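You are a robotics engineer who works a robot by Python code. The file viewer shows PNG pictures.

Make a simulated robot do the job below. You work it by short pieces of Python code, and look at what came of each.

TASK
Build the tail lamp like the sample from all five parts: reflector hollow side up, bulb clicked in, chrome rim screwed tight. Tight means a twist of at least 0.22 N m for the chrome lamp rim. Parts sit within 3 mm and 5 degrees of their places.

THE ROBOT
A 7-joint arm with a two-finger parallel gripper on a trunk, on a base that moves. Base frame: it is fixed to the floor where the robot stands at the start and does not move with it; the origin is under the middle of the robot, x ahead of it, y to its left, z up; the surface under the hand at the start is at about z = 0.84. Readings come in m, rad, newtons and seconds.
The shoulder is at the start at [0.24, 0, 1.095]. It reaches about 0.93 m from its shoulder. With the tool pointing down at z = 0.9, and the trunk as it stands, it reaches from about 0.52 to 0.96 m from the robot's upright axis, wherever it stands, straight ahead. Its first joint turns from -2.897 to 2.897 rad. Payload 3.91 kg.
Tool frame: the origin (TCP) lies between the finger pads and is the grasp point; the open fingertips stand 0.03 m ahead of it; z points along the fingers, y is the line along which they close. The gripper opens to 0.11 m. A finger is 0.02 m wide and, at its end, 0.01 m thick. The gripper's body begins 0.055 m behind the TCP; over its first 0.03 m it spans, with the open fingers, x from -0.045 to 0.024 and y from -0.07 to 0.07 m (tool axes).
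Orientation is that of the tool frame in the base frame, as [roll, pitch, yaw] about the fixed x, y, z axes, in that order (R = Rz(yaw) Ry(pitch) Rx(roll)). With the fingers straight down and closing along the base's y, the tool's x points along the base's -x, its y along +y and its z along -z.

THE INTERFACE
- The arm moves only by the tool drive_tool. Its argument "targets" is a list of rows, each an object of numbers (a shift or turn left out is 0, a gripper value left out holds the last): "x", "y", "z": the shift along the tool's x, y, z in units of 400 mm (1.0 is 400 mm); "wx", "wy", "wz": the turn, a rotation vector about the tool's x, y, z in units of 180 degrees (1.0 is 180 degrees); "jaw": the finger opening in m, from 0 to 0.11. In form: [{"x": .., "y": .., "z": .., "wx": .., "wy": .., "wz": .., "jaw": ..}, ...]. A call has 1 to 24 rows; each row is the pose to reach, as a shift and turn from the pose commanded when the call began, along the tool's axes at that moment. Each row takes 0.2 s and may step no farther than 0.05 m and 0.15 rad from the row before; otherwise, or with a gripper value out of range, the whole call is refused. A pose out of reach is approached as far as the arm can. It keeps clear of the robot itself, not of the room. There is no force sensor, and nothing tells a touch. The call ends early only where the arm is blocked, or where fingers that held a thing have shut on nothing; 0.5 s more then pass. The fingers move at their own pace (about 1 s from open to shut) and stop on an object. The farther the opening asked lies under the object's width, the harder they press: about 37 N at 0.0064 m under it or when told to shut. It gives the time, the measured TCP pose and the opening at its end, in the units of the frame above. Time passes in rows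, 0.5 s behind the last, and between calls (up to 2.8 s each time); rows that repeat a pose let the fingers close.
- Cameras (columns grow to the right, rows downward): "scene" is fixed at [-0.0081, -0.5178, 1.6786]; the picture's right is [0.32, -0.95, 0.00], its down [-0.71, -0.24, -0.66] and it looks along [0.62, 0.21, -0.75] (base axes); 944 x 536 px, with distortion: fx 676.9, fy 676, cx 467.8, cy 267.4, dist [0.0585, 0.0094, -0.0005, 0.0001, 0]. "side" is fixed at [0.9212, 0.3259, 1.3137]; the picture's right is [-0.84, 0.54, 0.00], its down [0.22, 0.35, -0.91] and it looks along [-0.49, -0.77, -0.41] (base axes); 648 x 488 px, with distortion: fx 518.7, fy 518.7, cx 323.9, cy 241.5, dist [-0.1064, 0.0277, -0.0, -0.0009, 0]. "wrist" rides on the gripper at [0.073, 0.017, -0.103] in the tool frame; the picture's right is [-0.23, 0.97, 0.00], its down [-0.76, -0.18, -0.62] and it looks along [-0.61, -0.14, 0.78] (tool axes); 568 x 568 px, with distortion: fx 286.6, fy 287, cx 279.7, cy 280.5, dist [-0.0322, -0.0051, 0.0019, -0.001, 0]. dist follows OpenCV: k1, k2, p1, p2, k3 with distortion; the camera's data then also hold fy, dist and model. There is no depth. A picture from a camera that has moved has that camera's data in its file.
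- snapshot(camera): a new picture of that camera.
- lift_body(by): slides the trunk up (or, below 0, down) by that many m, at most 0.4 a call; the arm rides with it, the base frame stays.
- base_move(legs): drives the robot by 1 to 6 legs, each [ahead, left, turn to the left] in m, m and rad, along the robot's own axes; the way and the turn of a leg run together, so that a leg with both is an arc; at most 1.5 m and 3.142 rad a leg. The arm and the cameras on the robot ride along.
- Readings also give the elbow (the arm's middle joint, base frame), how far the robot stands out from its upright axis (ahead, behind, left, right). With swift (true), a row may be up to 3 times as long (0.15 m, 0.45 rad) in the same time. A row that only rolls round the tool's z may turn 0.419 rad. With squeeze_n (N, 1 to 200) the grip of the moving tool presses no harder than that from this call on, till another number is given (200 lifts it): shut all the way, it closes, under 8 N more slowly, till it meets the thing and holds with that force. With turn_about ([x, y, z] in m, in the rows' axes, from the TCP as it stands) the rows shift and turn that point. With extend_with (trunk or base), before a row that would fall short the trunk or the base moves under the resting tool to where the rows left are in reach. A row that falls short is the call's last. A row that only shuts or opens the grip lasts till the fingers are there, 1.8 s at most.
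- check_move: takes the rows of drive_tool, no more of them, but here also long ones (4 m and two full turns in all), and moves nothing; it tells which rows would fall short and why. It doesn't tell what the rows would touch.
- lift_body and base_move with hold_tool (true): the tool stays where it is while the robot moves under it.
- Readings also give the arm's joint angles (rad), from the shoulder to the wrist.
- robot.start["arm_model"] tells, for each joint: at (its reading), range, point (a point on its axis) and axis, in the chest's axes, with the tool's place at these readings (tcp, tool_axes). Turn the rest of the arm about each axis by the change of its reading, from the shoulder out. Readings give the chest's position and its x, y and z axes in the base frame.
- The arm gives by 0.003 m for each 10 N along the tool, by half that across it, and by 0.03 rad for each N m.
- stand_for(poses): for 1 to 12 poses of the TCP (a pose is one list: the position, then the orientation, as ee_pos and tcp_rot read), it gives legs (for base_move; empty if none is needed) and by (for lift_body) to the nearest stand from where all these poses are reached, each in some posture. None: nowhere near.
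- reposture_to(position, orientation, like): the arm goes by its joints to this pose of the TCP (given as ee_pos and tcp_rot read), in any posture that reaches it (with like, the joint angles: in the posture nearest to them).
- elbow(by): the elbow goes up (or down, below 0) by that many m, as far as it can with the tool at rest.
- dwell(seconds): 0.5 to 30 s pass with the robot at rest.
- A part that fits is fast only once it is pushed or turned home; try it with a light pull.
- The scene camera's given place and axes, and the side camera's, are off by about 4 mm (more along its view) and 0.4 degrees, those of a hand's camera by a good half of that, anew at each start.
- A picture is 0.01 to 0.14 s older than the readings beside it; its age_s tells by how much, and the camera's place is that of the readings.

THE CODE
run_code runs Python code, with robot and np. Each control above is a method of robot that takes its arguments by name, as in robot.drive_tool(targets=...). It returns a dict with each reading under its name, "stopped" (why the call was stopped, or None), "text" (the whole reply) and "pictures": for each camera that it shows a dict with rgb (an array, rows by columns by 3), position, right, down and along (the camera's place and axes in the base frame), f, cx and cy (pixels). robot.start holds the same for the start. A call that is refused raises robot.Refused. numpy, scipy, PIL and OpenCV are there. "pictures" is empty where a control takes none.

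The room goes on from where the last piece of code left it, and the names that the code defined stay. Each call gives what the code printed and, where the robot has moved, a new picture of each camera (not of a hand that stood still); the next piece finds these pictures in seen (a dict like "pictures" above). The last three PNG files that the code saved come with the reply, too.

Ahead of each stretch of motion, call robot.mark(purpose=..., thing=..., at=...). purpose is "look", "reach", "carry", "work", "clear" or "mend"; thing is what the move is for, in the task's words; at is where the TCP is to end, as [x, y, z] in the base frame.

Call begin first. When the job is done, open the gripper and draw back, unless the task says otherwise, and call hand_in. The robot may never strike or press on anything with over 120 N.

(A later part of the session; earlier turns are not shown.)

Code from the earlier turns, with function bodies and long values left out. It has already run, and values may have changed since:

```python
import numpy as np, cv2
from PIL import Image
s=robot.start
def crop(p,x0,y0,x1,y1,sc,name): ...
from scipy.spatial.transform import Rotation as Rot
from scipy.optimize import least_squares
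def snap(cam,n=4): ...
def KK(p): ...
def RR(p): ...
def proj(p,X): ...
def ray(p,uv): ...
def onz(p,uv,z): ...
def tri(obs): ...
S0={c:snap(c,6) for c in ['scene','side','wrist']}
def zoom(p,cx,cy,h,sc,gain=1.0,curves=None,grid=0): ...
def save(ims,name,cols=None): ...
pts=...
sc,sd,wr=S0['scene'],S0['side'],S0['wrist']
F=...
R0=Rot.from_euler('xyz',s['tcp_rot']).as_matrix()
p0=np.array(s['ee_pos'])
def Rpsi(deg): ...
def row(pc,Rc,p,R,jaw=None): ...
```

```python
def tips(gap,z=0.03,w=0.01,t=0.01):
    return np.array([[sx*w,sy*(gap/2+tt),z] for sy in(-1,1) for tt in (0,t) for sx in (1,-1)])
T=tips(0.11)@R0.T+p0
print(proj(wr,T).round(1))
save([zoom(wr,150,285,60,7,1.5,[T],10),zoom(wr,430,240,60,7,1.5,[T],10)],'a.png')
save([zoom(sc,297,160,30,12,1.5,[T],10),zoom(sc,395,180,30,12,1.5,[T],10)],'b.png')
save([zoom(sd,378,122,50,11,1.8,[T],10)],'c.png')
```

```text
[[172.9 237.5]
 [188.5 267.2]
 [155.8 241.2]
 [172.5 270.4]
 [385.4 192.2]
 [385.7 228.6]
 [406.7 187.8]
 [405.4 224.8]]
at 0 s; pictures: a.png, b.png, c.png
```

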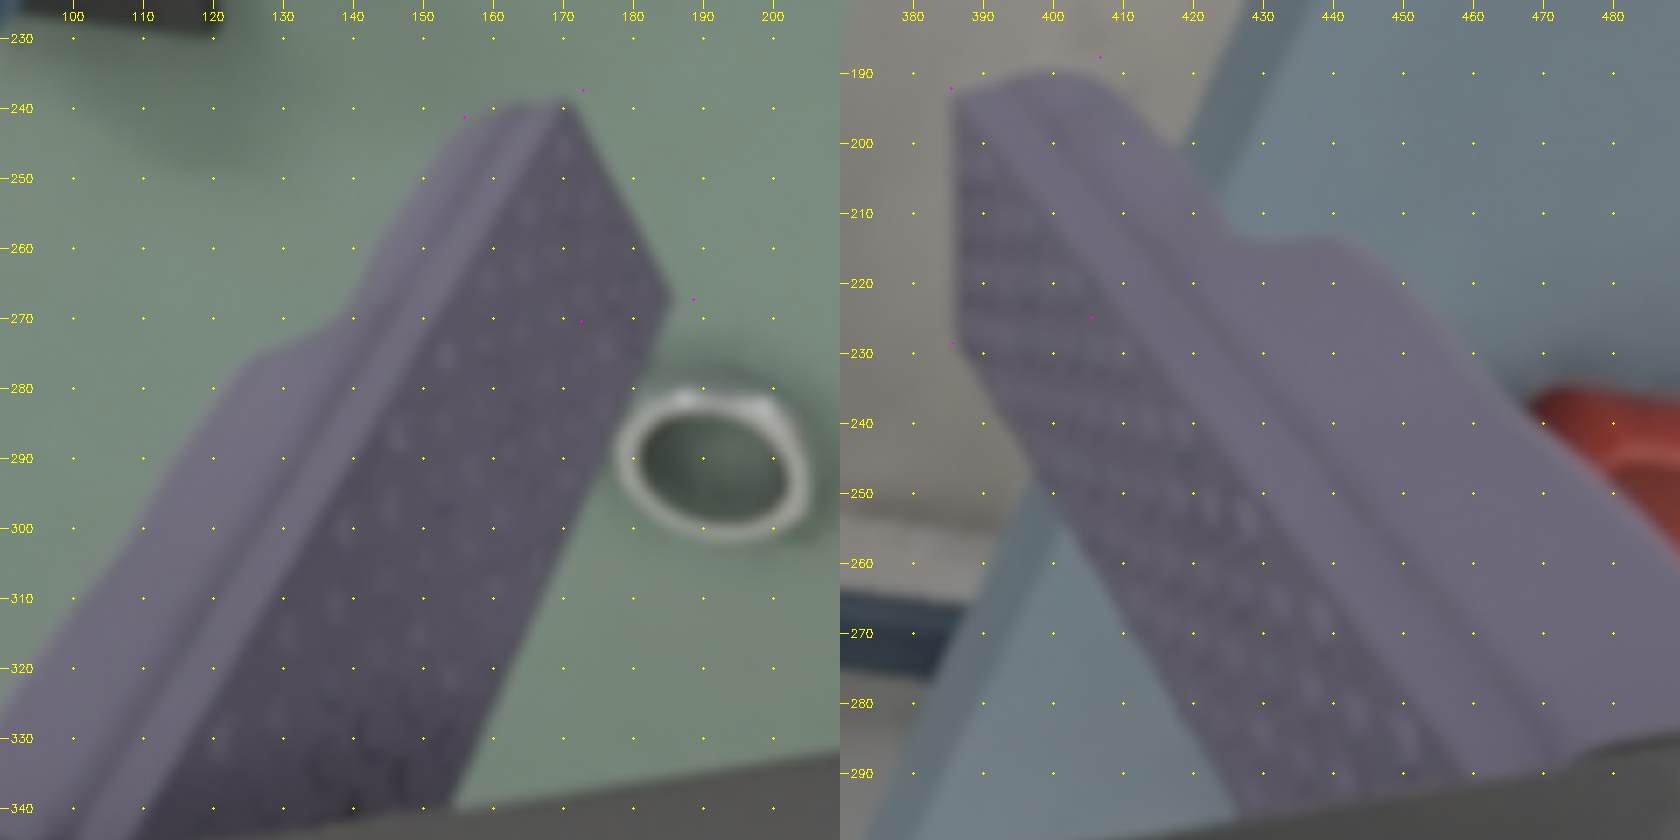

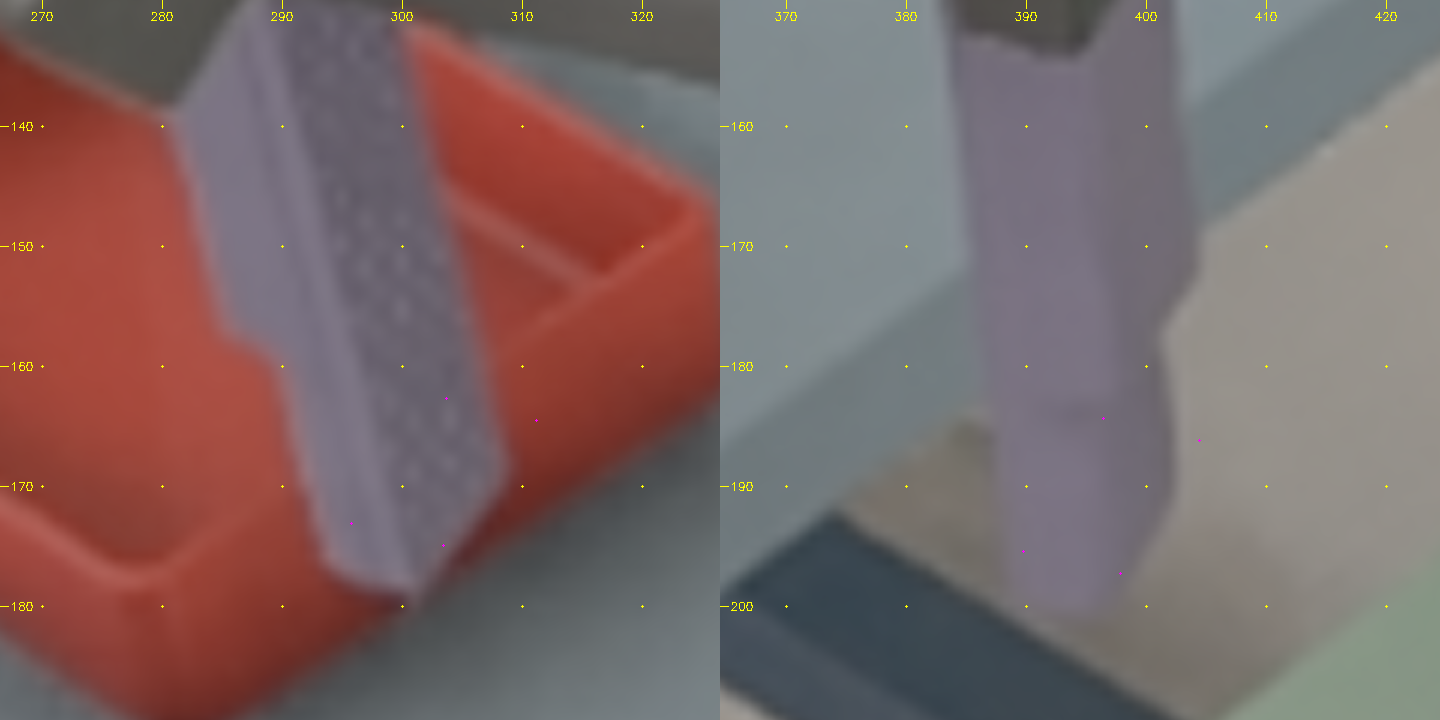

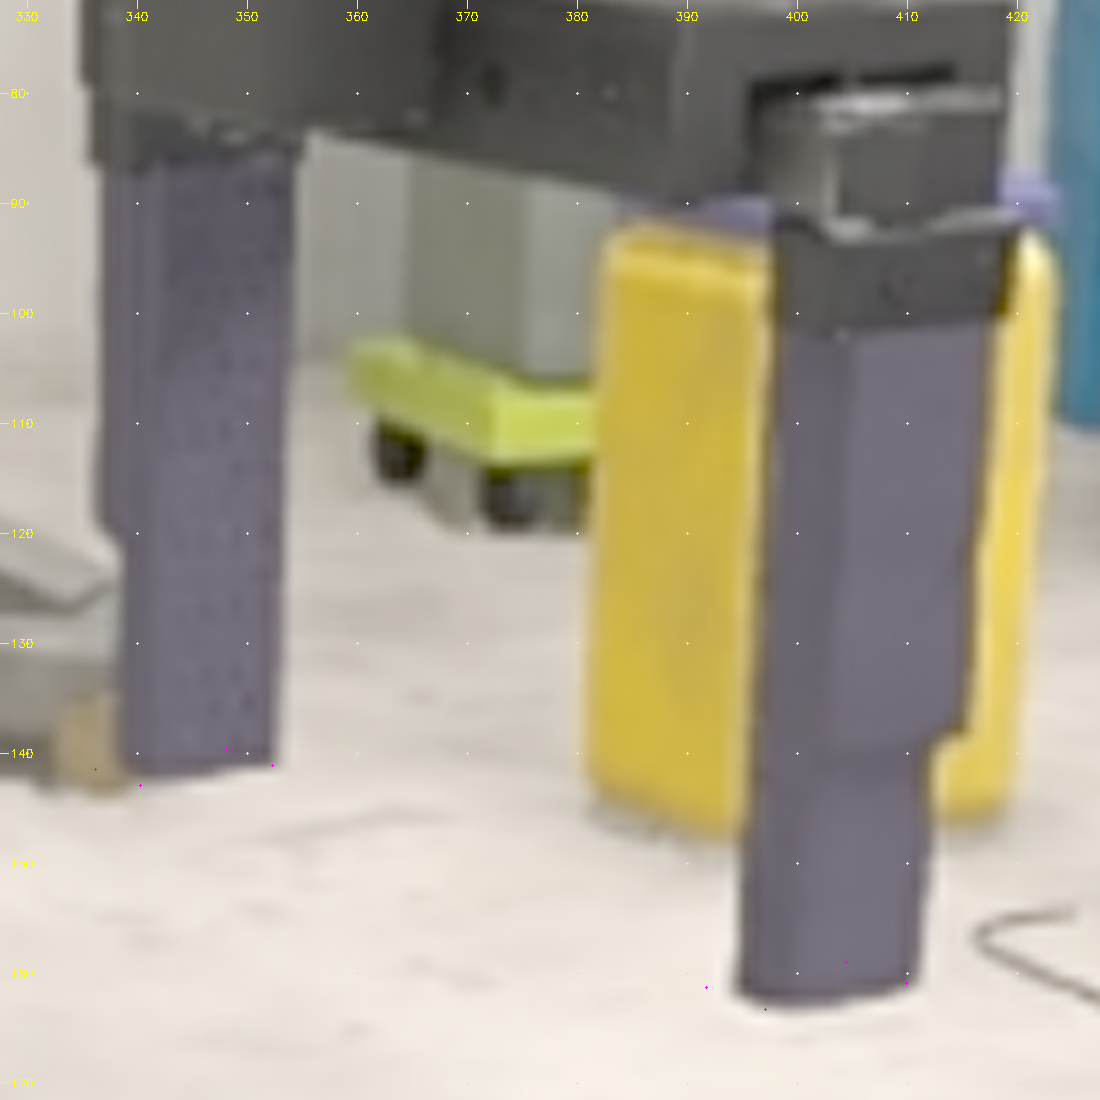

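```python
Rm0=RR(wr)@Rpsi(0)   # cam axes (rows) in the tool frame
Rm0=RR(wr)@R0
tm0=np.array([0.073,0.017,-0.103])
def adj(p,d):
    q=dict(p); R=RR(p)@Rot.from_rotvec(d[3:]).as_matrix().T
    q['position']=p['position']+d[:3]; q['right'],q['down'],q['along']=R; return q
def wcam(p,pt,Rt,m):
    q=dict(p); R=Rm0@Rot.from_rotvec(m[3:]).as_matrix().T@Rt.T
    q['position']=pt+Rt@(tm0+m[:3]); q['right'],q['down'],q['along']=R; return q
F.update({'tc':[(297.2,295),(409.8,415),(390,125.5)],'pA':[(584.5,336.5),(228.2,278.3),(120.3,229.5)],'pB':[(554,371.3),(269.7,274.7),(110.8,184.5)],
'pC':[(613.7,410.5),(265,252.8),(46,177.3)],'pD':[(643,372.5),(226.5,255.8),None],'bolt':[(576.3,355.3),(248.2,272.3),(106,209.3)],
'sA':[(794.5,384),(173.2,228),None],'sD':[(869.2,425.3),(175.4,212.6),None]})
keys=list(F)
tipobs=[(0,[0.01,0.055,.03],(301.3,179.3)),(0,[-.01,.055,.03],(309,168.7)),(1,[.01,-.055,.03],(352.5,141)),(1,[-.01,.055,.03],(394,162)),
(2,[.01,-.055,.03],(171,238.3)),(2,[-.01,-.055,.03],(186,267)),(2,[.01,.055,.03],(385.5,193)),(2,[-.01,.055,.03],(386,228.5))]
def res(x):
    pt=p0+x[18:21]; Rt=Rot.from_rotvec(x[21:24]).as_matrix()@R0
    cams=[adj(sc,x[:6]),adj(sd,x[6:12]),wcam(wr,pt,Rt,x[12:18])]
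    r=[x[:3]/.003,x[3:6]/.005,x[6:9]/.003,x[9:12]/.005,x[12:15]/.0016,x[15:18]/.003,x[18:21]/.0007,x[21:24]/.001]
    X=x[24:].reshape(-1,3)
    for k,P_ in zip(keys,X):
        for c,uv in zip(cams,F[k]):
            if uv: r.append((proj(c,P_)[0]-uv)/(.8 if k=='lens' else .35))
    for ci,t,uv in tipobs: r.append((proj(cams[ci],pt+Rt@np.array(t))[0]-uv)/.6)
    z=X[[keys.index(k) for k in['pA','pB','pC','pD','sA','sD']],2]; r.append((z-z.mean())/.0003)
    r.append((X[0,:2]-X[1,:2])/.0001)
    return np.concatenate(r)
x0=np.r_[np.zeros(24),np.concatenate([tri([(p,uv) for p,uv in zip([sc,sd,wr],F[k]) if uv])[0] for k in keys])]
o=least_squares(res,x0,x_scale=.001); print(o.cost*2,len(o.fun)-len(x0)); print(o.x[:24].reshape(-1,6).round(4))
for k,X in zip(keys,o.x[24:].reshape(-1,3)): print(k,X.round(4))
L=dict(zip(keys,o.x[24:].reshape(-1,3)))
dsc,dsd,dm=o.x[:6],o.x[6:12],o.x[12:18]
C0=[adj(sc,dsc),adj(sd,dsd),wcam(wr,p0+o.x[18:21],Rot.from_rotvec(o.x[21:24]).as_matrix()@R0,dm)]
def circ(c,r,z=None,n=72,a0=0,a1=360):
    a=np.radians(np.linspace(a0,a1,n,endpoint=False)); return np.c_[c[0]+r*np.cos(a),c[1]+r*np.sin(a),np.full(n,c[2] if z is None else z)]
def show(cams,c,curves,name,R=.042,size=600,gain=1.4):
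    ims=[]
    for p in cams:
        uv=proj(p,c)[0]; h=int(R*p['f']/((np.array(c)-p['position'])@p['along']))+1
        ims.append(zoom(p,uv[0],uv[1],h,max(1,int(round(size/2/h))),gain,curves))
    save(ims,name)
g=L['gask'];h=L['neck']
show(C0,g,[circ(g,.0295,g[2]+.0025),circ(g,.0262,g[2]+.0025),circ(g,.0295,g[2]-.0025)],'a.png')
show(C0,h,[circ(h,.0255),circ(h,.0185),circ(h,.0105,L['sock'][2]),circ(h,.031,h[2]-.012)],'b.png')
g=L['rim']
show(C0,g,[circ(g,.0225),circ(g,.029,.84)],'c.png')
```

```text
49.3345669395546 61
[[ 0.0038  0.0014  0.0007 -0.0003 -0.0017 -0.0025]
 [-0.0006 -0.0037  0.0027  0.0067 -0.0006  0.001 ]
 [-0.0019  0.0013  0.0017  0.0011 -0.0001 -0.0012]
 [-0.0002  0.0001 -0.0002 -0.0002  0.0001  0.0001]]
sock [ 0.559  -0.5276  0.9033]
neck [ 0.559  -0.5276  0.8989]
refl [ 0.5003 -0.4386  0.861 ]
bulb [ 0.453  -0.6365  0.8739]
gask [ 0.8131 -0.2553  0.8429]
rim [ 0.7666 -0.4293  0.8515]
lens [ 0.6097 -0.1739  0.8402]
tc [ 0.5551 -0.0452  0.838 ]
pA [ 0.614  -0.4958  0.846 ]
pB [ 0.5404 -0.467   0.8459]
pC [ 0.505  -0.5593  0.8459]
pD [ 0.5787 -0.5883  0.846 ]
bolt [ 0.5735 -0.4924  0.8512]
sA [ 0.6277 -0.7904  0.846 ]
sD [ 0.5928 -0.8826  0.846 ]
at 0 s; pictures: a.png, b.png, c.png
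```

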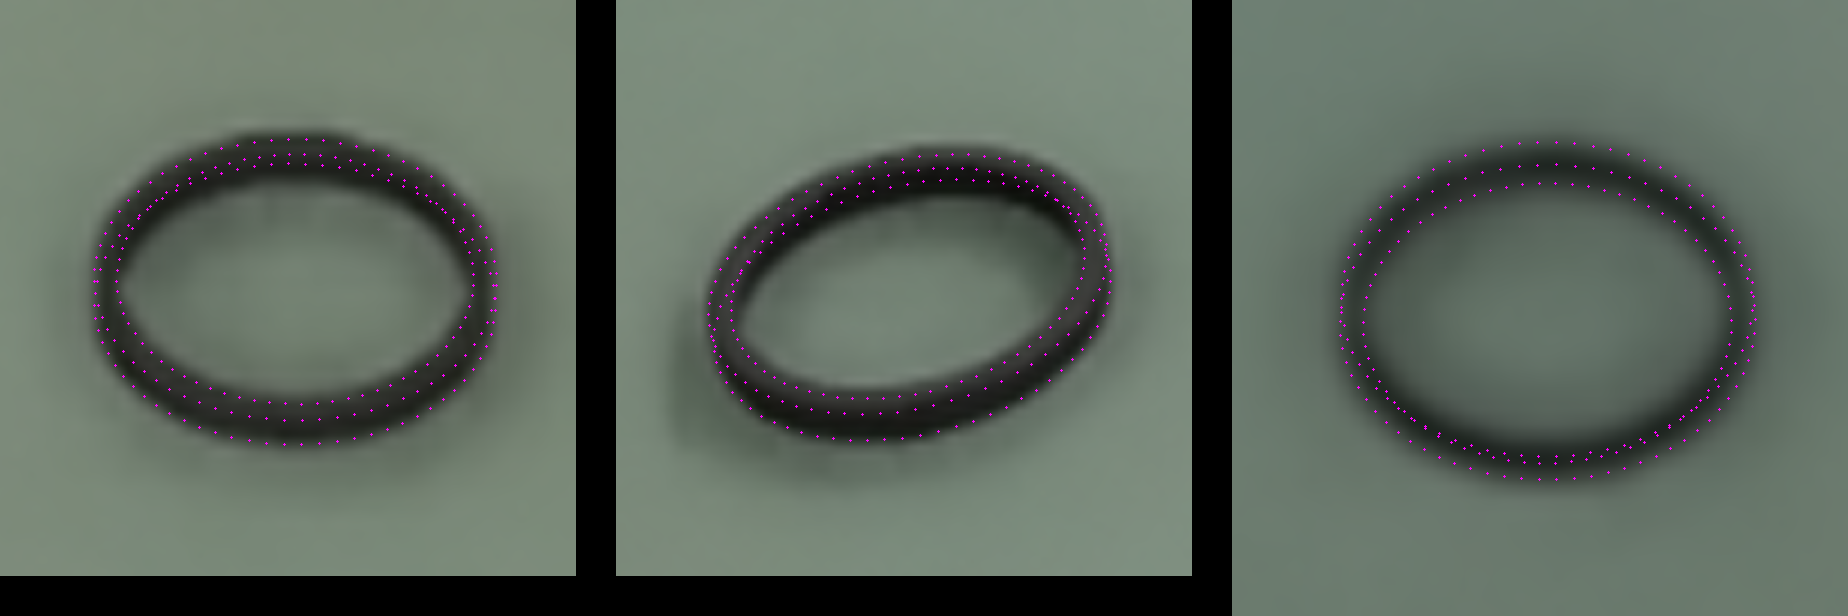

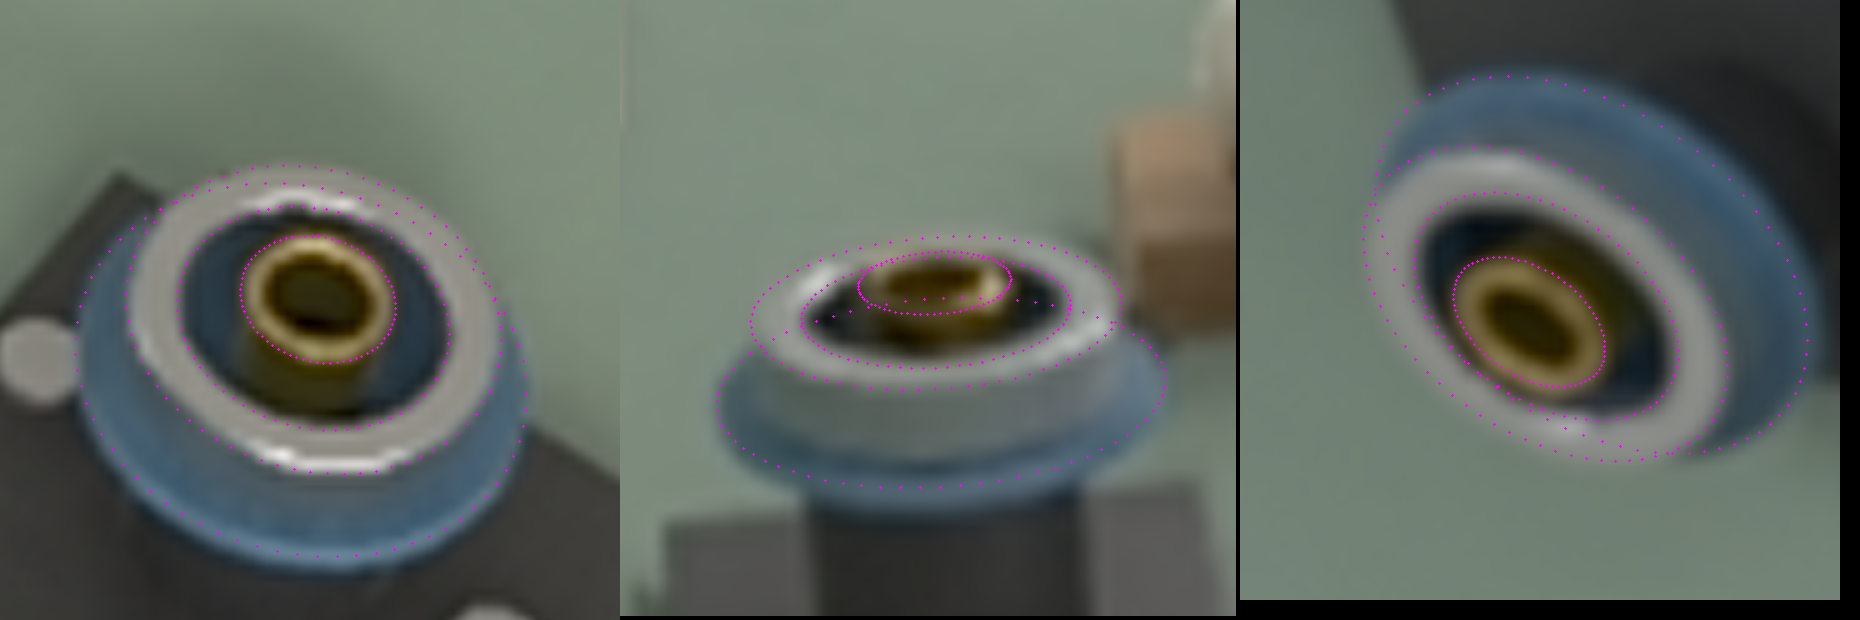

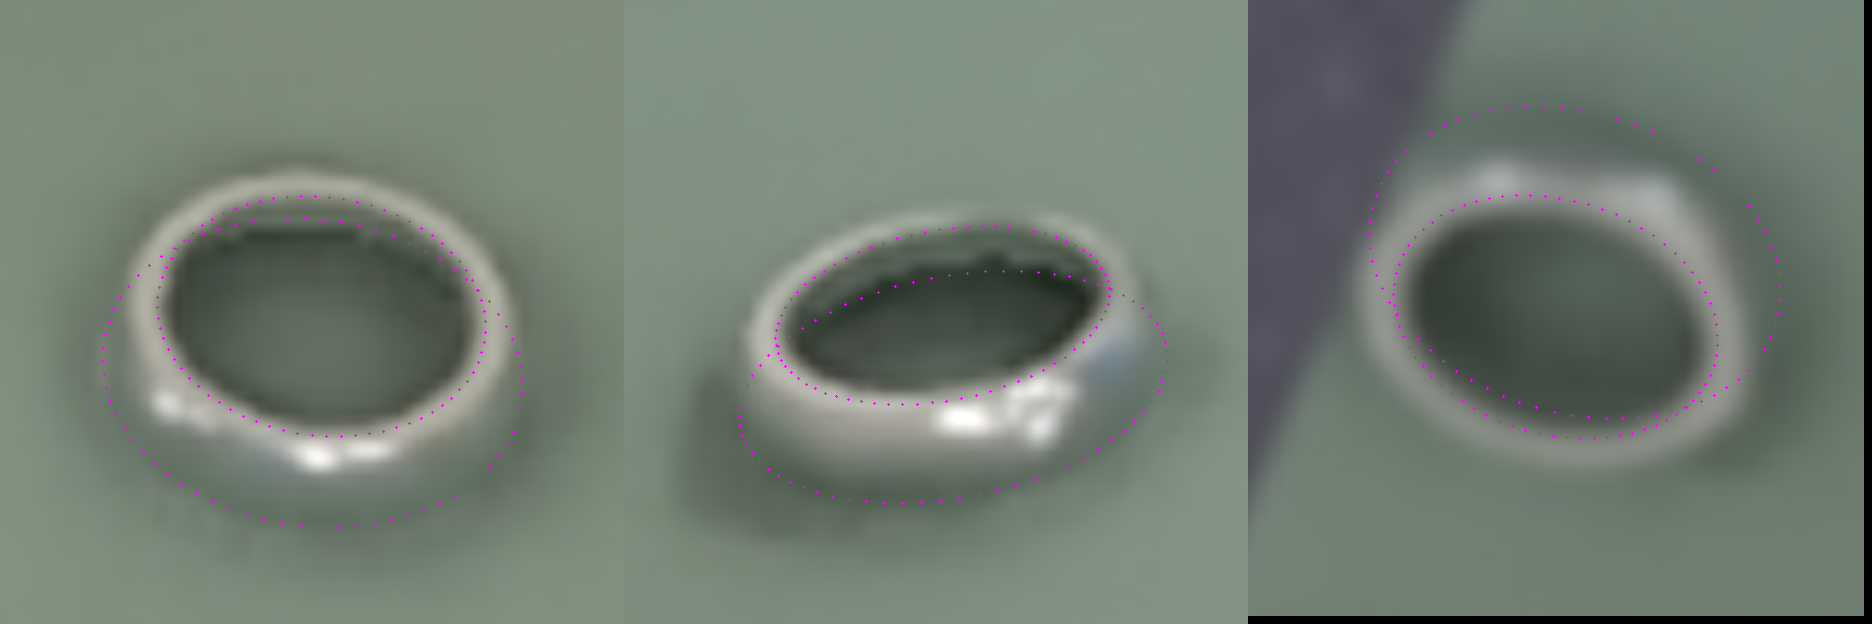

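```python
from scipy.interpolate import CubicSpline, PchipInterpolator
CMD=dict(p=np.array([0.5195,-0.195,1.1764]),R=Rpsi(0),psi=0.,jaw=0.11)
LOG=[]
def drive(poses,**kw):
    # poses: list of (p,psi,jaw) or (p,psi,jaw,tiltR)
    rows=[];
    for q in poses:
        R=(q[3] if len(q)>3 else TILT)@Rpsi(q[1]); rows.append(row(CMD['p'],CMD['R'],q[0],R,q[2]))
    r=robot.drive_tool(targets=rows,**kw)
    q=poses[-1]; CMD.update(p=np.array(q[0],float),psi=q[1],R=R)
    js=[a[2] for a in poses if a[2] is not None]
    if js: CMD['jaw']=js[-1]
    e=np.array(r['ee_pos'])-CMD['p']; Rm=Rot.from_euler('xyz',r['tcp_rot']).as_matrix()
    w=Rot.from_matrix(Rm@CMD['R'].T).as_rotvec()
    print('t',r['clock'],'stopped',r['stopped'],'cmd',CMD['p'].round(4),round(CMD['psi'],1),'err mm',(e*1e3).round(1),'rot mrad',(w*1e3).round(1),'gap',r['finger_gap'],'q',r['joint angles'],'chest',r['chest position'])
    LOG.append((dict(CMD),r)); return r
TILT=np.eye(3)
def path(ctrl,psi=None,jaw=None,step=.04,n=None,jspan=(0,.7),pspan=(0,1)):
    # Bezier curve from the commanded place through control points, eased in and out
    from scipy.special import comb
    Pn=np.array([CMD['p']]+[np.array(c,float) for c in ctrl]); m=len(Pn)-1
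    t=np.linspace(0,1,400); B=sum(comb(m,i)*(t**i*(1-t)**(m-i))[:,None]*Pn[i] for i in range(m+1))
    sL=np.r_[0,np.cumsum(np.linalg.norm(np.diff(B,axis=0),axis=1))]+t*1e-9
    psi=CMD['psi'] if psi is None else psi
    if n is None: n=int(max(3,np.ceil(1.5*sL[-1]/step),np.ceil(1.5*abs(np.radians(psi-CMD['psi']))/(pspan[1]-pspan[0])/.14)))
    out=[];jl=CMD['jaw']
    for i in range(1,n+1):
        u=i/n; u=u*u*(3-2*u)
        p=np.array([np.interp(u*sL[-1],sL,B[:,k]) for k in range(3)])
        a=np.clip((u-pspan[0])/(pspan[1]-pspan[0]),0,1)
        j=None
        if jaw is not None and u>=jspan[0]: j=jaw
        out.append((p,CMD['psi']+a*(psi-CMD['psi']),j))
    return out
V=[]
def view(name,cams=('wrist','scene','side'),n=4):
    c,r=LOG[-1]
    v=dict(name=name,cmd=c,p=np.array(r['ee_pos']),R=Rot.from_euler('xyz',r['tcp_rot']).as_matrix(),gap=r['finger_gap'])
    for cam in cams: v[cam]=snap(cam,n)
    w=v['wrist']; v['Rw']=RR(w).T@Rm0; v['pw']=w['position']-v['Rw']@tm0
    print(name,'cam-derived tool - cmd mm',((v['pw']-c['p'])*1e3).round(2),'rot',(Rot.from_matrix(v['Rw']@c['R'].T).as_rotvec()*1e3).round(1))
    V.append(v); return v
G=L['gask']
robot.mark(purpose='reach',thing='gasket (black sealing ring)',at=[float(G[0]),float(G[1]),0.871])
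r=drive(path([(G[0]-.02,G[1],1.06),(G[0],G[1],.900)],psi=40,jaw=.08,step=.045,jspan=(.2,1)))
print(r['text'])
v1=view('gask hover')
```

```text
t 3.4 stopped None cmd [ 0.8131 -0.2553  0.9   ] 40.0 err mm [ 0.3 -0.5 -0.9] rot mrad [ 0.2 -1.1  0.5] gap 0.08 q [-0.199, 1.63, 1.625, 1.237, 1.497, 1.538, 1.405] chest [0.1397, 0.0004, 1.0949]
clock: 3.4
ee_pos: [0.8134, -0.2558, 0.8991]
tcp_rot: [-3.141, 0.001, -2.443]
finger_gap: 0.08
joint angles: [-0.199, 1.63, 1.625, 1.237, 1.497, 1.538, 1.405]
elbow: [0.5983, 0.039, 1.1124]
joints allow a turn about the tool's z of: [1.571, -4.363]
trunk travel left (down, up): [-0.61, 0.072]
robot x, y, heading: [0.0014, 0.0001, -0.001]
stands out: [0.868, 0.34, 0.34, 0.34]
chest position: [0.1397, 0.0004, 1.0949]
chest axes: [[1.0, 0.0, 0.0], [0.0, 1.0, 0.0], [0.0, 0.0, 1.0]]
gask hover cam-derived tool - cmd mm [ 0.54  0.97 -0.54] rot [1.3 2.7 2.5]
at 3 s; pictures: scene, wrist, side
```

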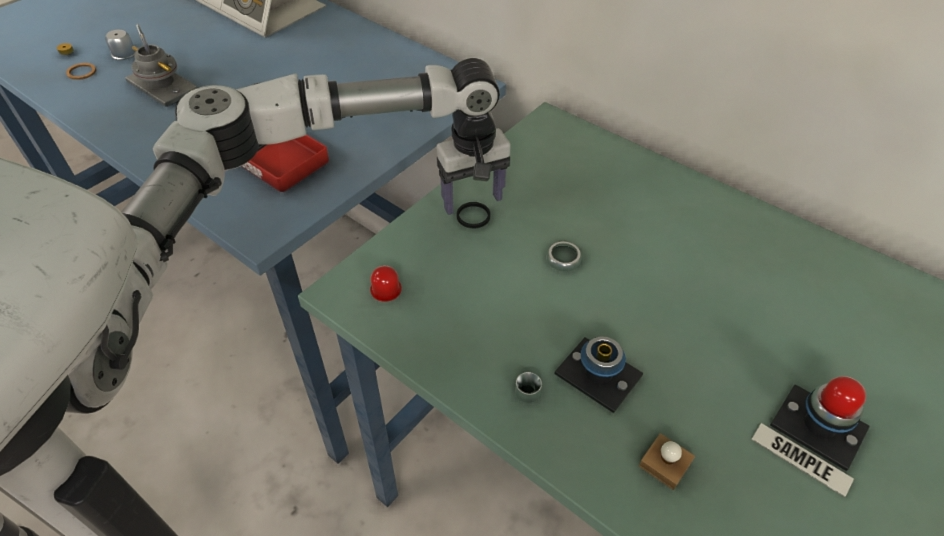

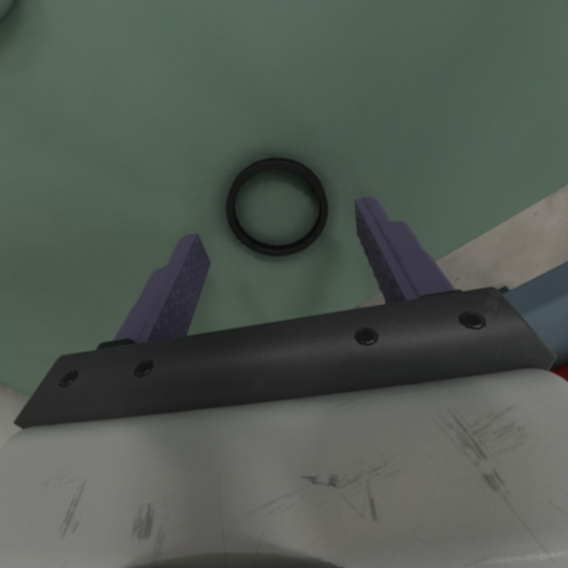

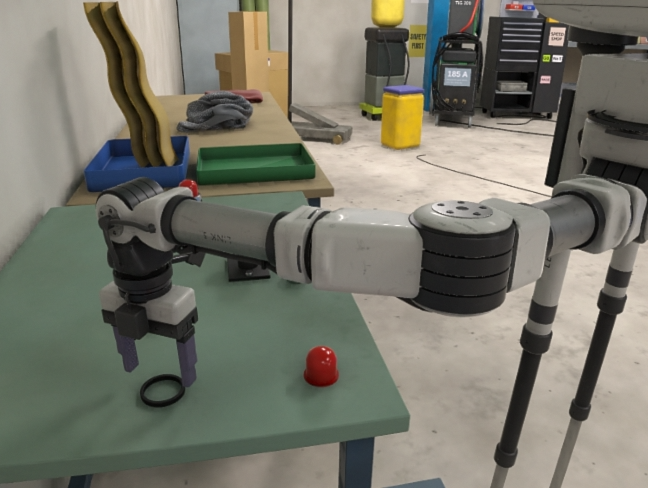

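```python
def cams_of(v):
    pt=v.get('pt',v['cmd']['p']);Rt=v.get('Rt',v['cmd']['R'])
    return [adj(v['scene'],dsc),adj(v['side'],dsd),wcam(v['wrist'],pt,Rt,dm)]
C=cams_of(v1); g=L['gask']
T=tips(0.08)@v1['cmd']['R'].T+v1['cmd']['p']
cv=[circ(g,.0295,.846),circ(g,.0262,.846),circ(g,.0295,.840),circ(g,.0262,.84),T]
save([zoom(C[2],278,215,110,6,1.6,cv,10)],'a.png')
save([zoom(C[0],473,195,40,11,1.6,[T],10),zoom(C[1],160,370,48,9,1.6,[T],10)],'b.png')
print(proj(C[2],T).round(1),proj(C[0],T).round(1),proj(C[1],T).round(1))
```

```text
[[197.6 231.9]
 [211.7 262.8]
 [179.9 235.8]
 [195.2 266. ]
 [353.4 198.9]
 [356.2 234.7]
 [374.5 194.6]
 [375.6 231. ]] [[496.7 201.3]
 [492.2 194. ]
 [502.  199.8]
 [497.4 192.6]
 [453.7 213.1]
 [449.6 205.6]
 [448.2 214.6]
 [444.2 207. ]] [[138.9 363.7]
 [130.1 372.4]
 [132.8 362.2]
 [123.9 370.8]
 [189.4 376. ]
 [181.4 385.4]
 [196.  377.6]
 [188.2 387.1]]
at 3 s; pictures: a.png, b.png
```

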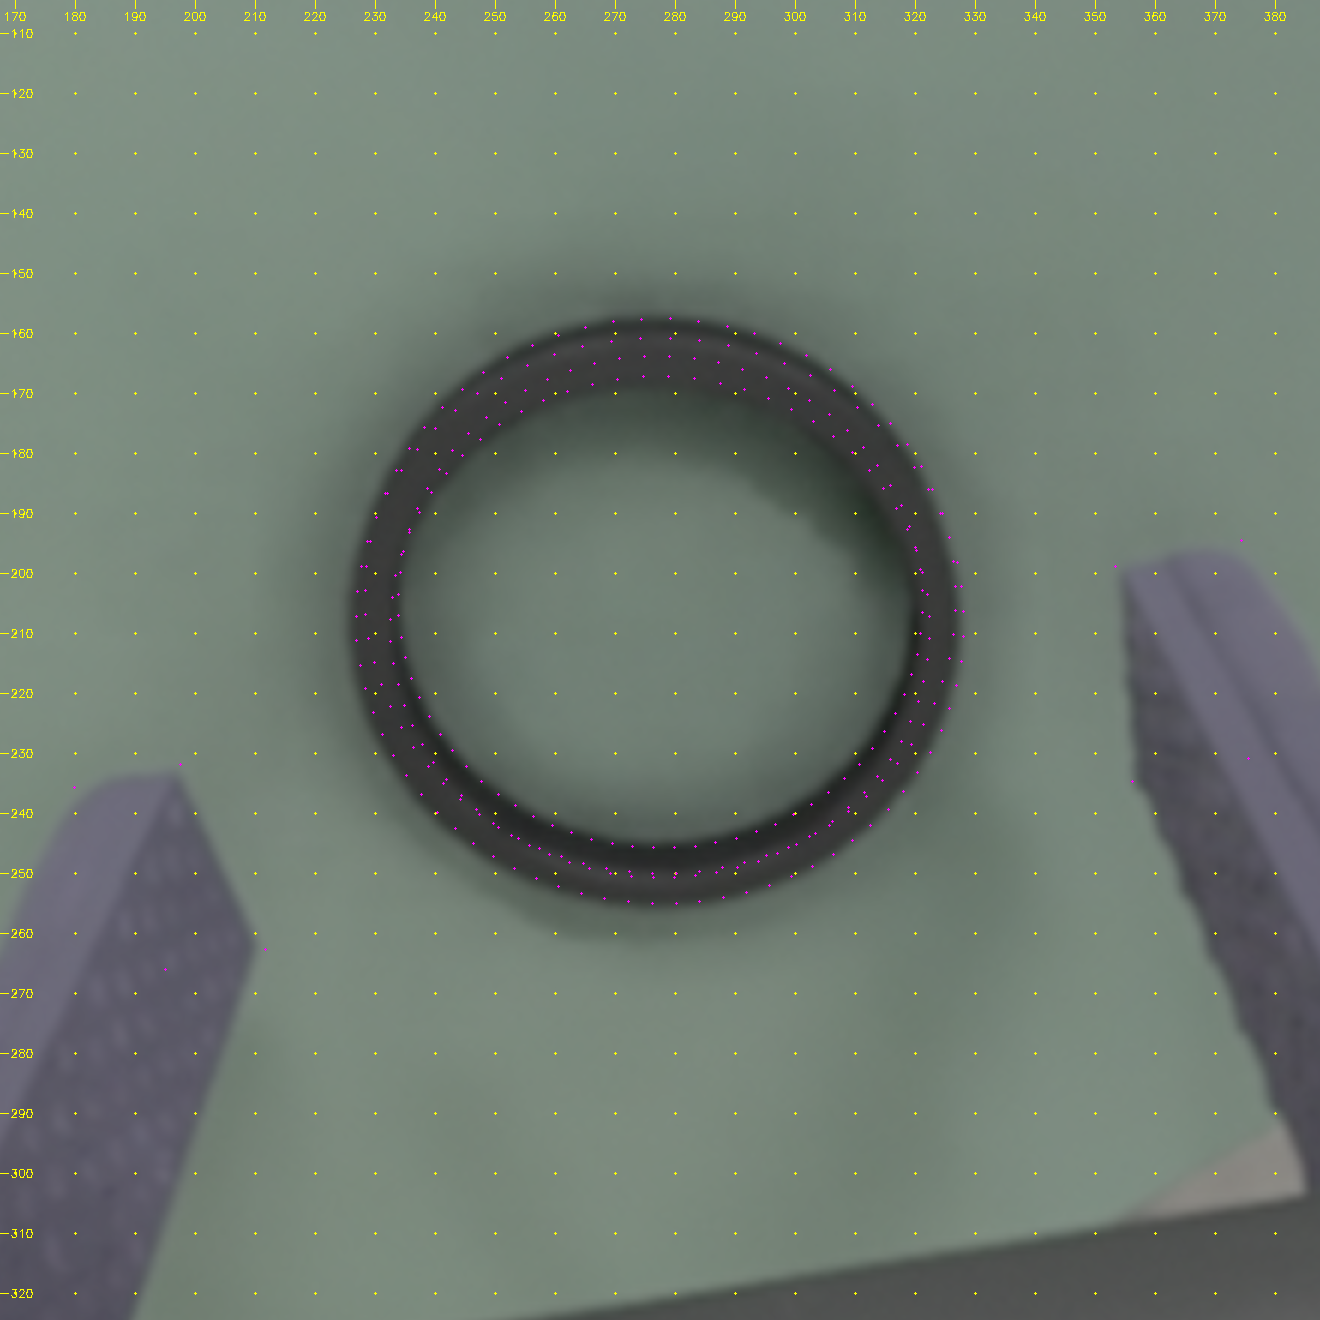

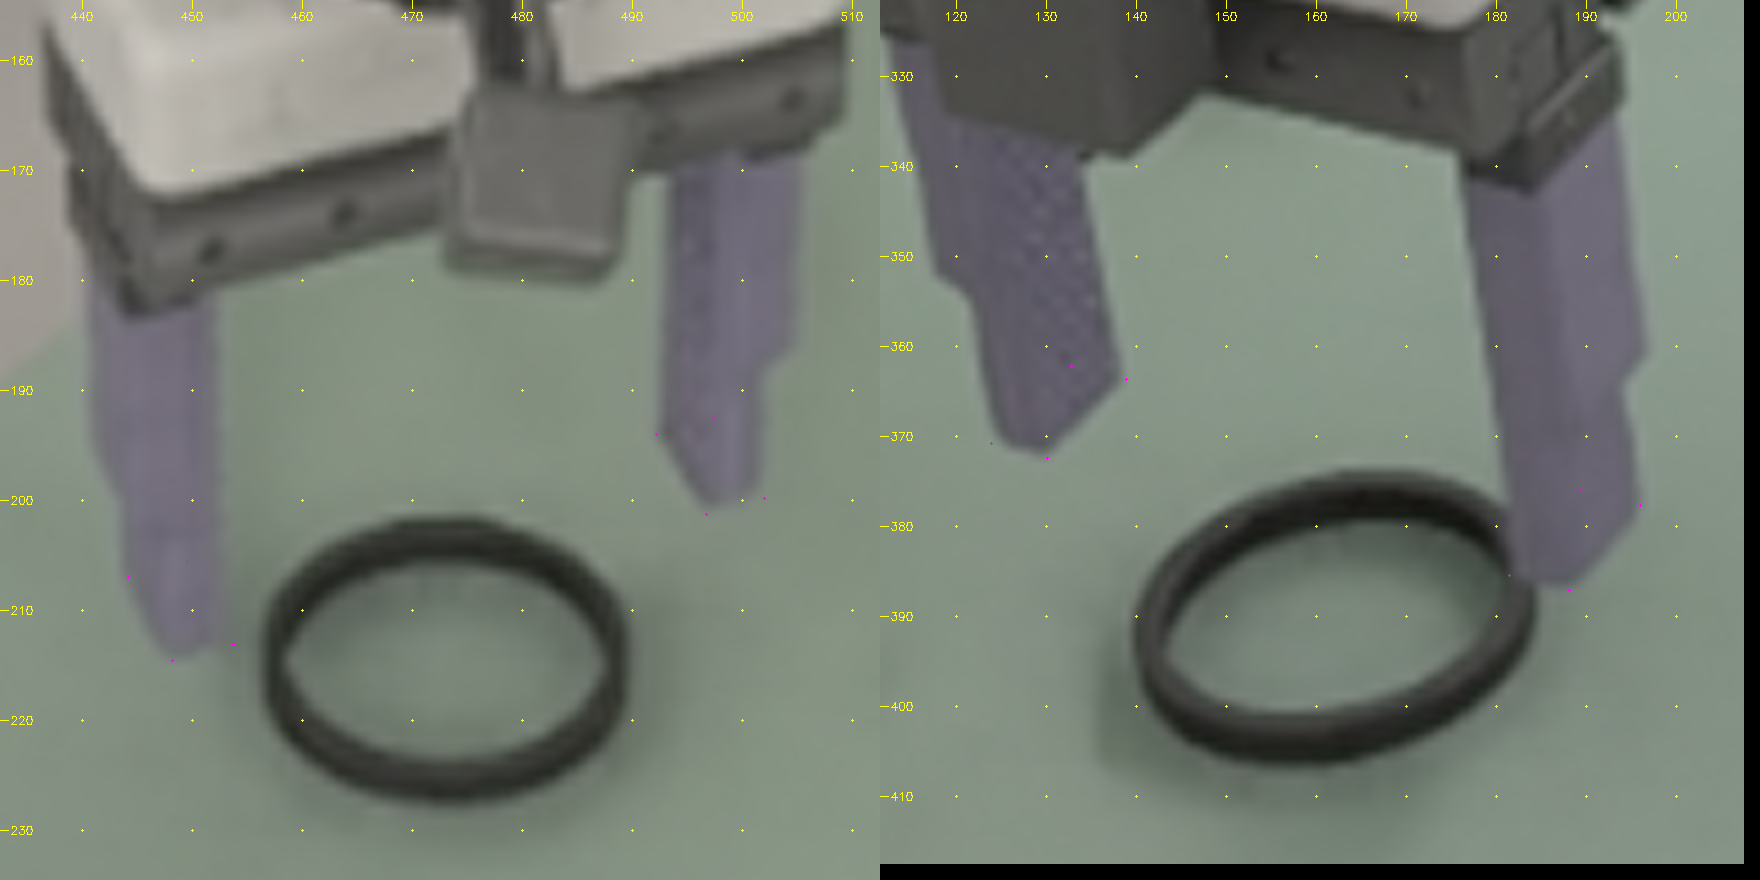

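```python
gp=np.array([G[0]+.0003,G[1]-.0003,.8713])
ps=path([gp],n=4)
r=drive(ps+[(gp,40,0.0)],squeeze_n=14)
v2=view('gask grip')
C=cams_of(v2); g=gp
T=tips(v2['gap'])@v2['cmd']['R'].T+v2['cmd']['p']
cv=[circ(g,.0295,.846),circ(g,.0258,.846),circ(g,.0295,.840),circ(g,.0258,.84),T]
show(C,[g[0],g[1],.845],cv,'a.png',R=.048)
```

```text
t 6.9 stopped None cmd [ 0.8134 -0.2556  0.8713] 40 err mm [ 1.7  0.5 -0.6] rot mrad [-1.9 -0.3  0.5] gap 0.0577 q [-0.194, 1.592, 1.653, 1.227, 1.524, 1.499, 1.412] chest [0.1397, 0.0004, 1.0949]
gask grip cam-derived tool - cmd mm [ 1.74  1.43 -0.46] rot [ 0.1  0.9 -0.7]
at 7 s; pictures: scene, wrist, side, a.png
```

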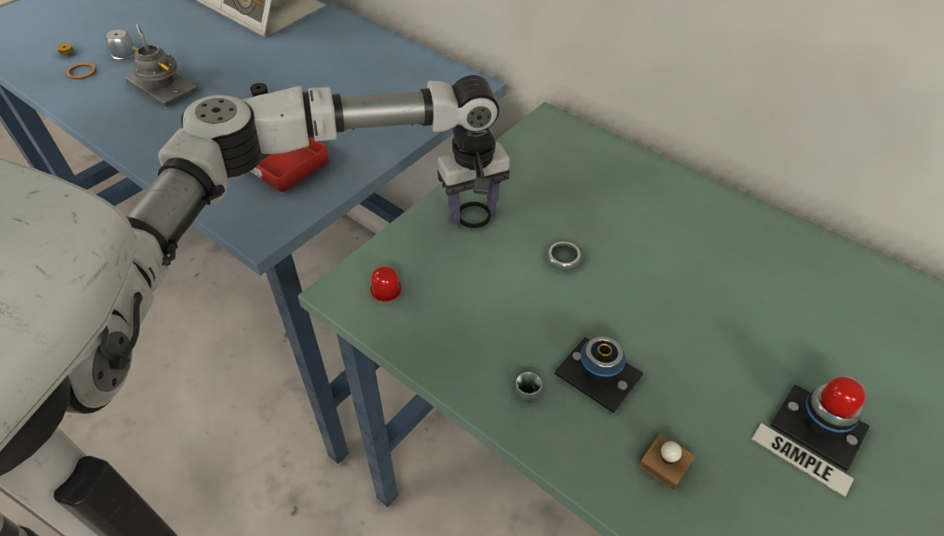

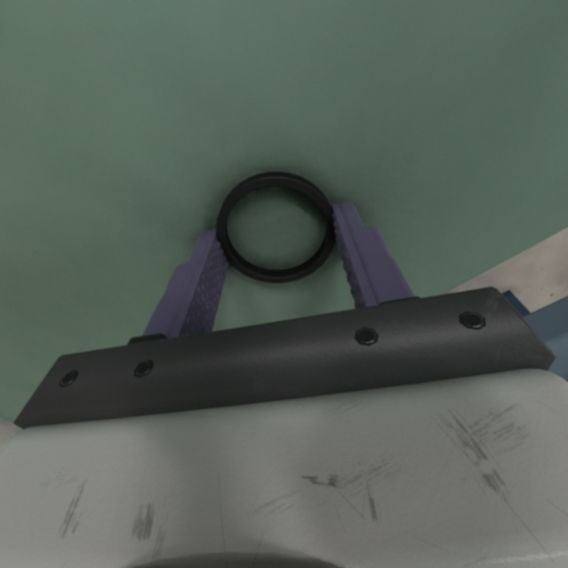

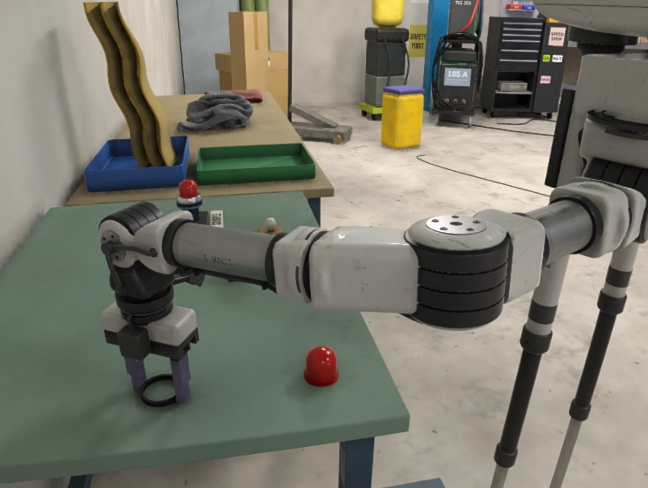

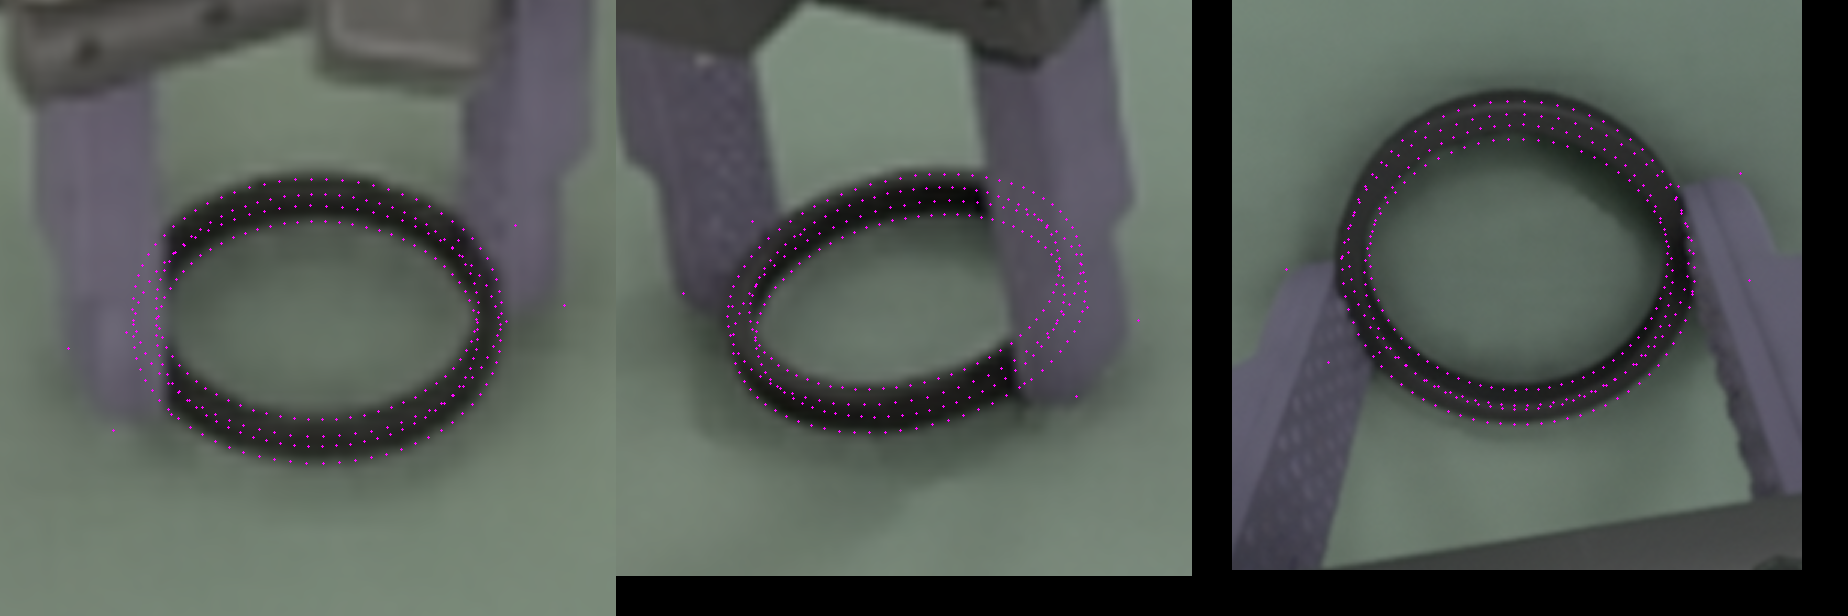

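```python
from scipy.ndimage import map_coordinates, gaussian_filter
def hcam(v): return wcam(v['wrist'],np.zeros(3),Rpsi(0),dm)
CH=dict(y=(1/3,1/3,1/3),g=(0,1,0),r=(1,0,0),b=(0,0,1),red=(1,-1,0),blue=(-1,0,1),green=(-.5,1,-.5),gold=(1,0,-1),bg=(0,-1,1))
def edges(cam,c,r,spans,pol,ch='y',w=2.5,da=4,thr=2.0):
    # pol +1: brighter toward larger radius
    img=gaussian_filter(cam['rgbf']@np.array(CH[ch]),.5)
    a=np.radians(np.concatenate([np.arange(a0,a1+.1,da) for a0,a1 in spans]))
    f=lambda a,r:proj(cam,np.c_[c[0]+r*np.cos(a),c[1]+r*np.sin(a),np.full(len(a),c[2])])
    u=f(a,r);t=f(a+1e-3,r)-u;n=np.c_[t[:,1],-t[:,0]];n/=np.linalg.norm(n,axis=1)[:,None]
    n*=np.sign(((f(a,r+1e-4)-u)*n).sum(1))[:,None]
    ss=np.arange(-w,w+.01,.1);out=[]
    for ui,ni in zip(u,n):
        ti=np.array([-ni[1],ni[0]]);g=0
        x0,y0=int(ui[0])-12,int(ui[1])-12
        if x0<0 or y0<0 or x0+25>img.shape[1] or y0+25>img.shape[0]: continue
        sub=img[y0:y0+25,x0:x0+25]
        for k in(-1,0,1):
            q=ui+ss[:,None]*ni+k*.7*ti-[x0,y0]
            g=g+(map_coordinates(sub,(q+.5*ni).T[::-1],order=3)-map_coordinates(sub,(q-.5*ni).T[::-1],order=3))/3
        g=g*pol if pol else abs(g); i=np.argmax(g)
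        if 0<i<len(ss)-1 and g[i]>thr: out.append(ui+ss[i]*ni)
    return np.array(out).reshape(-1,2)
def cres(cam,uv,c,r,tilt=None):
    c=np.array(c,float); Rt=np.eye(3) if tilt is None else Rot.from_rotvec([tilt[0],tilt[1],0]).as_matrix()
    d=ray(cam,uv)@Rt; o=(cam['position']-c)@Rt
    X=o+d*(-o[2]/d[:,2])[:,None]; a=np.arctan2(X[:,1],X[:,0])
    f=lambda a,r:proj(cam,c+np.c_[r*np.cos(a),r*np.sin(a),0*a]@Rt.T)
    u=f(a,r);t=f(a+1e-3,r)-u;n=np.c_[t[:,1],-t[:,0]];n/=np.linalg.norm(n,axis=1)[:,None]
    n*=np.sign(((f(a,r+1e-4)-u)*n).sum(1))[:,None]
    return ((uv-u)*n).sum(1)
def ptsview(cam,E,cx,cy,h,scl,gain=1.5,curves=None):
    im=zoom(cam,cx,cy,h,scl,gain,curves,10); x0=int(round(cx-h));y0=int(round(cy-h))
    for e in E:
        for u in e: cv2.circle(im,(int((u[0]-x0+.5)*scl),int((u[1]-y0+.5)*scl)),1,(0,255,255),-1)
    return im
def gask_edges(cam,c,held):
    # c: centre of the bottom face in the hand frame; the camera is at azimuth 167
    top=c+[0,0,.006]
    return [(edges(cam,c,.0297,[(115,235)],1),0,0),(edges(cam,top,.0297,[(-60,55)],1),0,1),
            (edges(cam,top,.0257,[(95,245)],-1),1,1),(edges(cam,c,.0257,[(-95,70)],-1),1,0)]
E1=gask_edges(hcam(v1),np.array([0,0,-.06]),0);E2=gask_edges(hcam(v2),np.array([-.001,-.0005,-.031]),1)
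def rs(x):
    r=[]
    for v,E,c in((v1,E1,x[:3]),(v2,E2,x[3:6])):
        for e,i,j in E: r.append(cres(hcam(v),e,c+[0,0,j*x[8]],x[6+i]))
    r.append([(x[2]+.0593)/.0005*.2,(x[5]+.0308)/.0005*.2])
    return np.concatenate(r)
o=least_squares(rs,[0,0,-.06,0,0,-.031,.0297,.0257,.006],x_scale=.001,loss='soft_l1',f_scale=.3);print((o.x*1e3).round(2),o.fun.std())
save([ptsview(hcam(v1),[e[0] for e in E1],278,210,65,6),ptsview(hcam(v2),[e[0] for e in E2],278,225,75,6)],'a.png')
```

```text
[-4.000e-02 -5.500e-01 -5.979e+01 -1.810e+00 -1.300e-01 -3.012e+01
  2.984e+01  2.520e+01  6.090e+00] 0.21682218070085443
at 7 s; pictures: a.png
```

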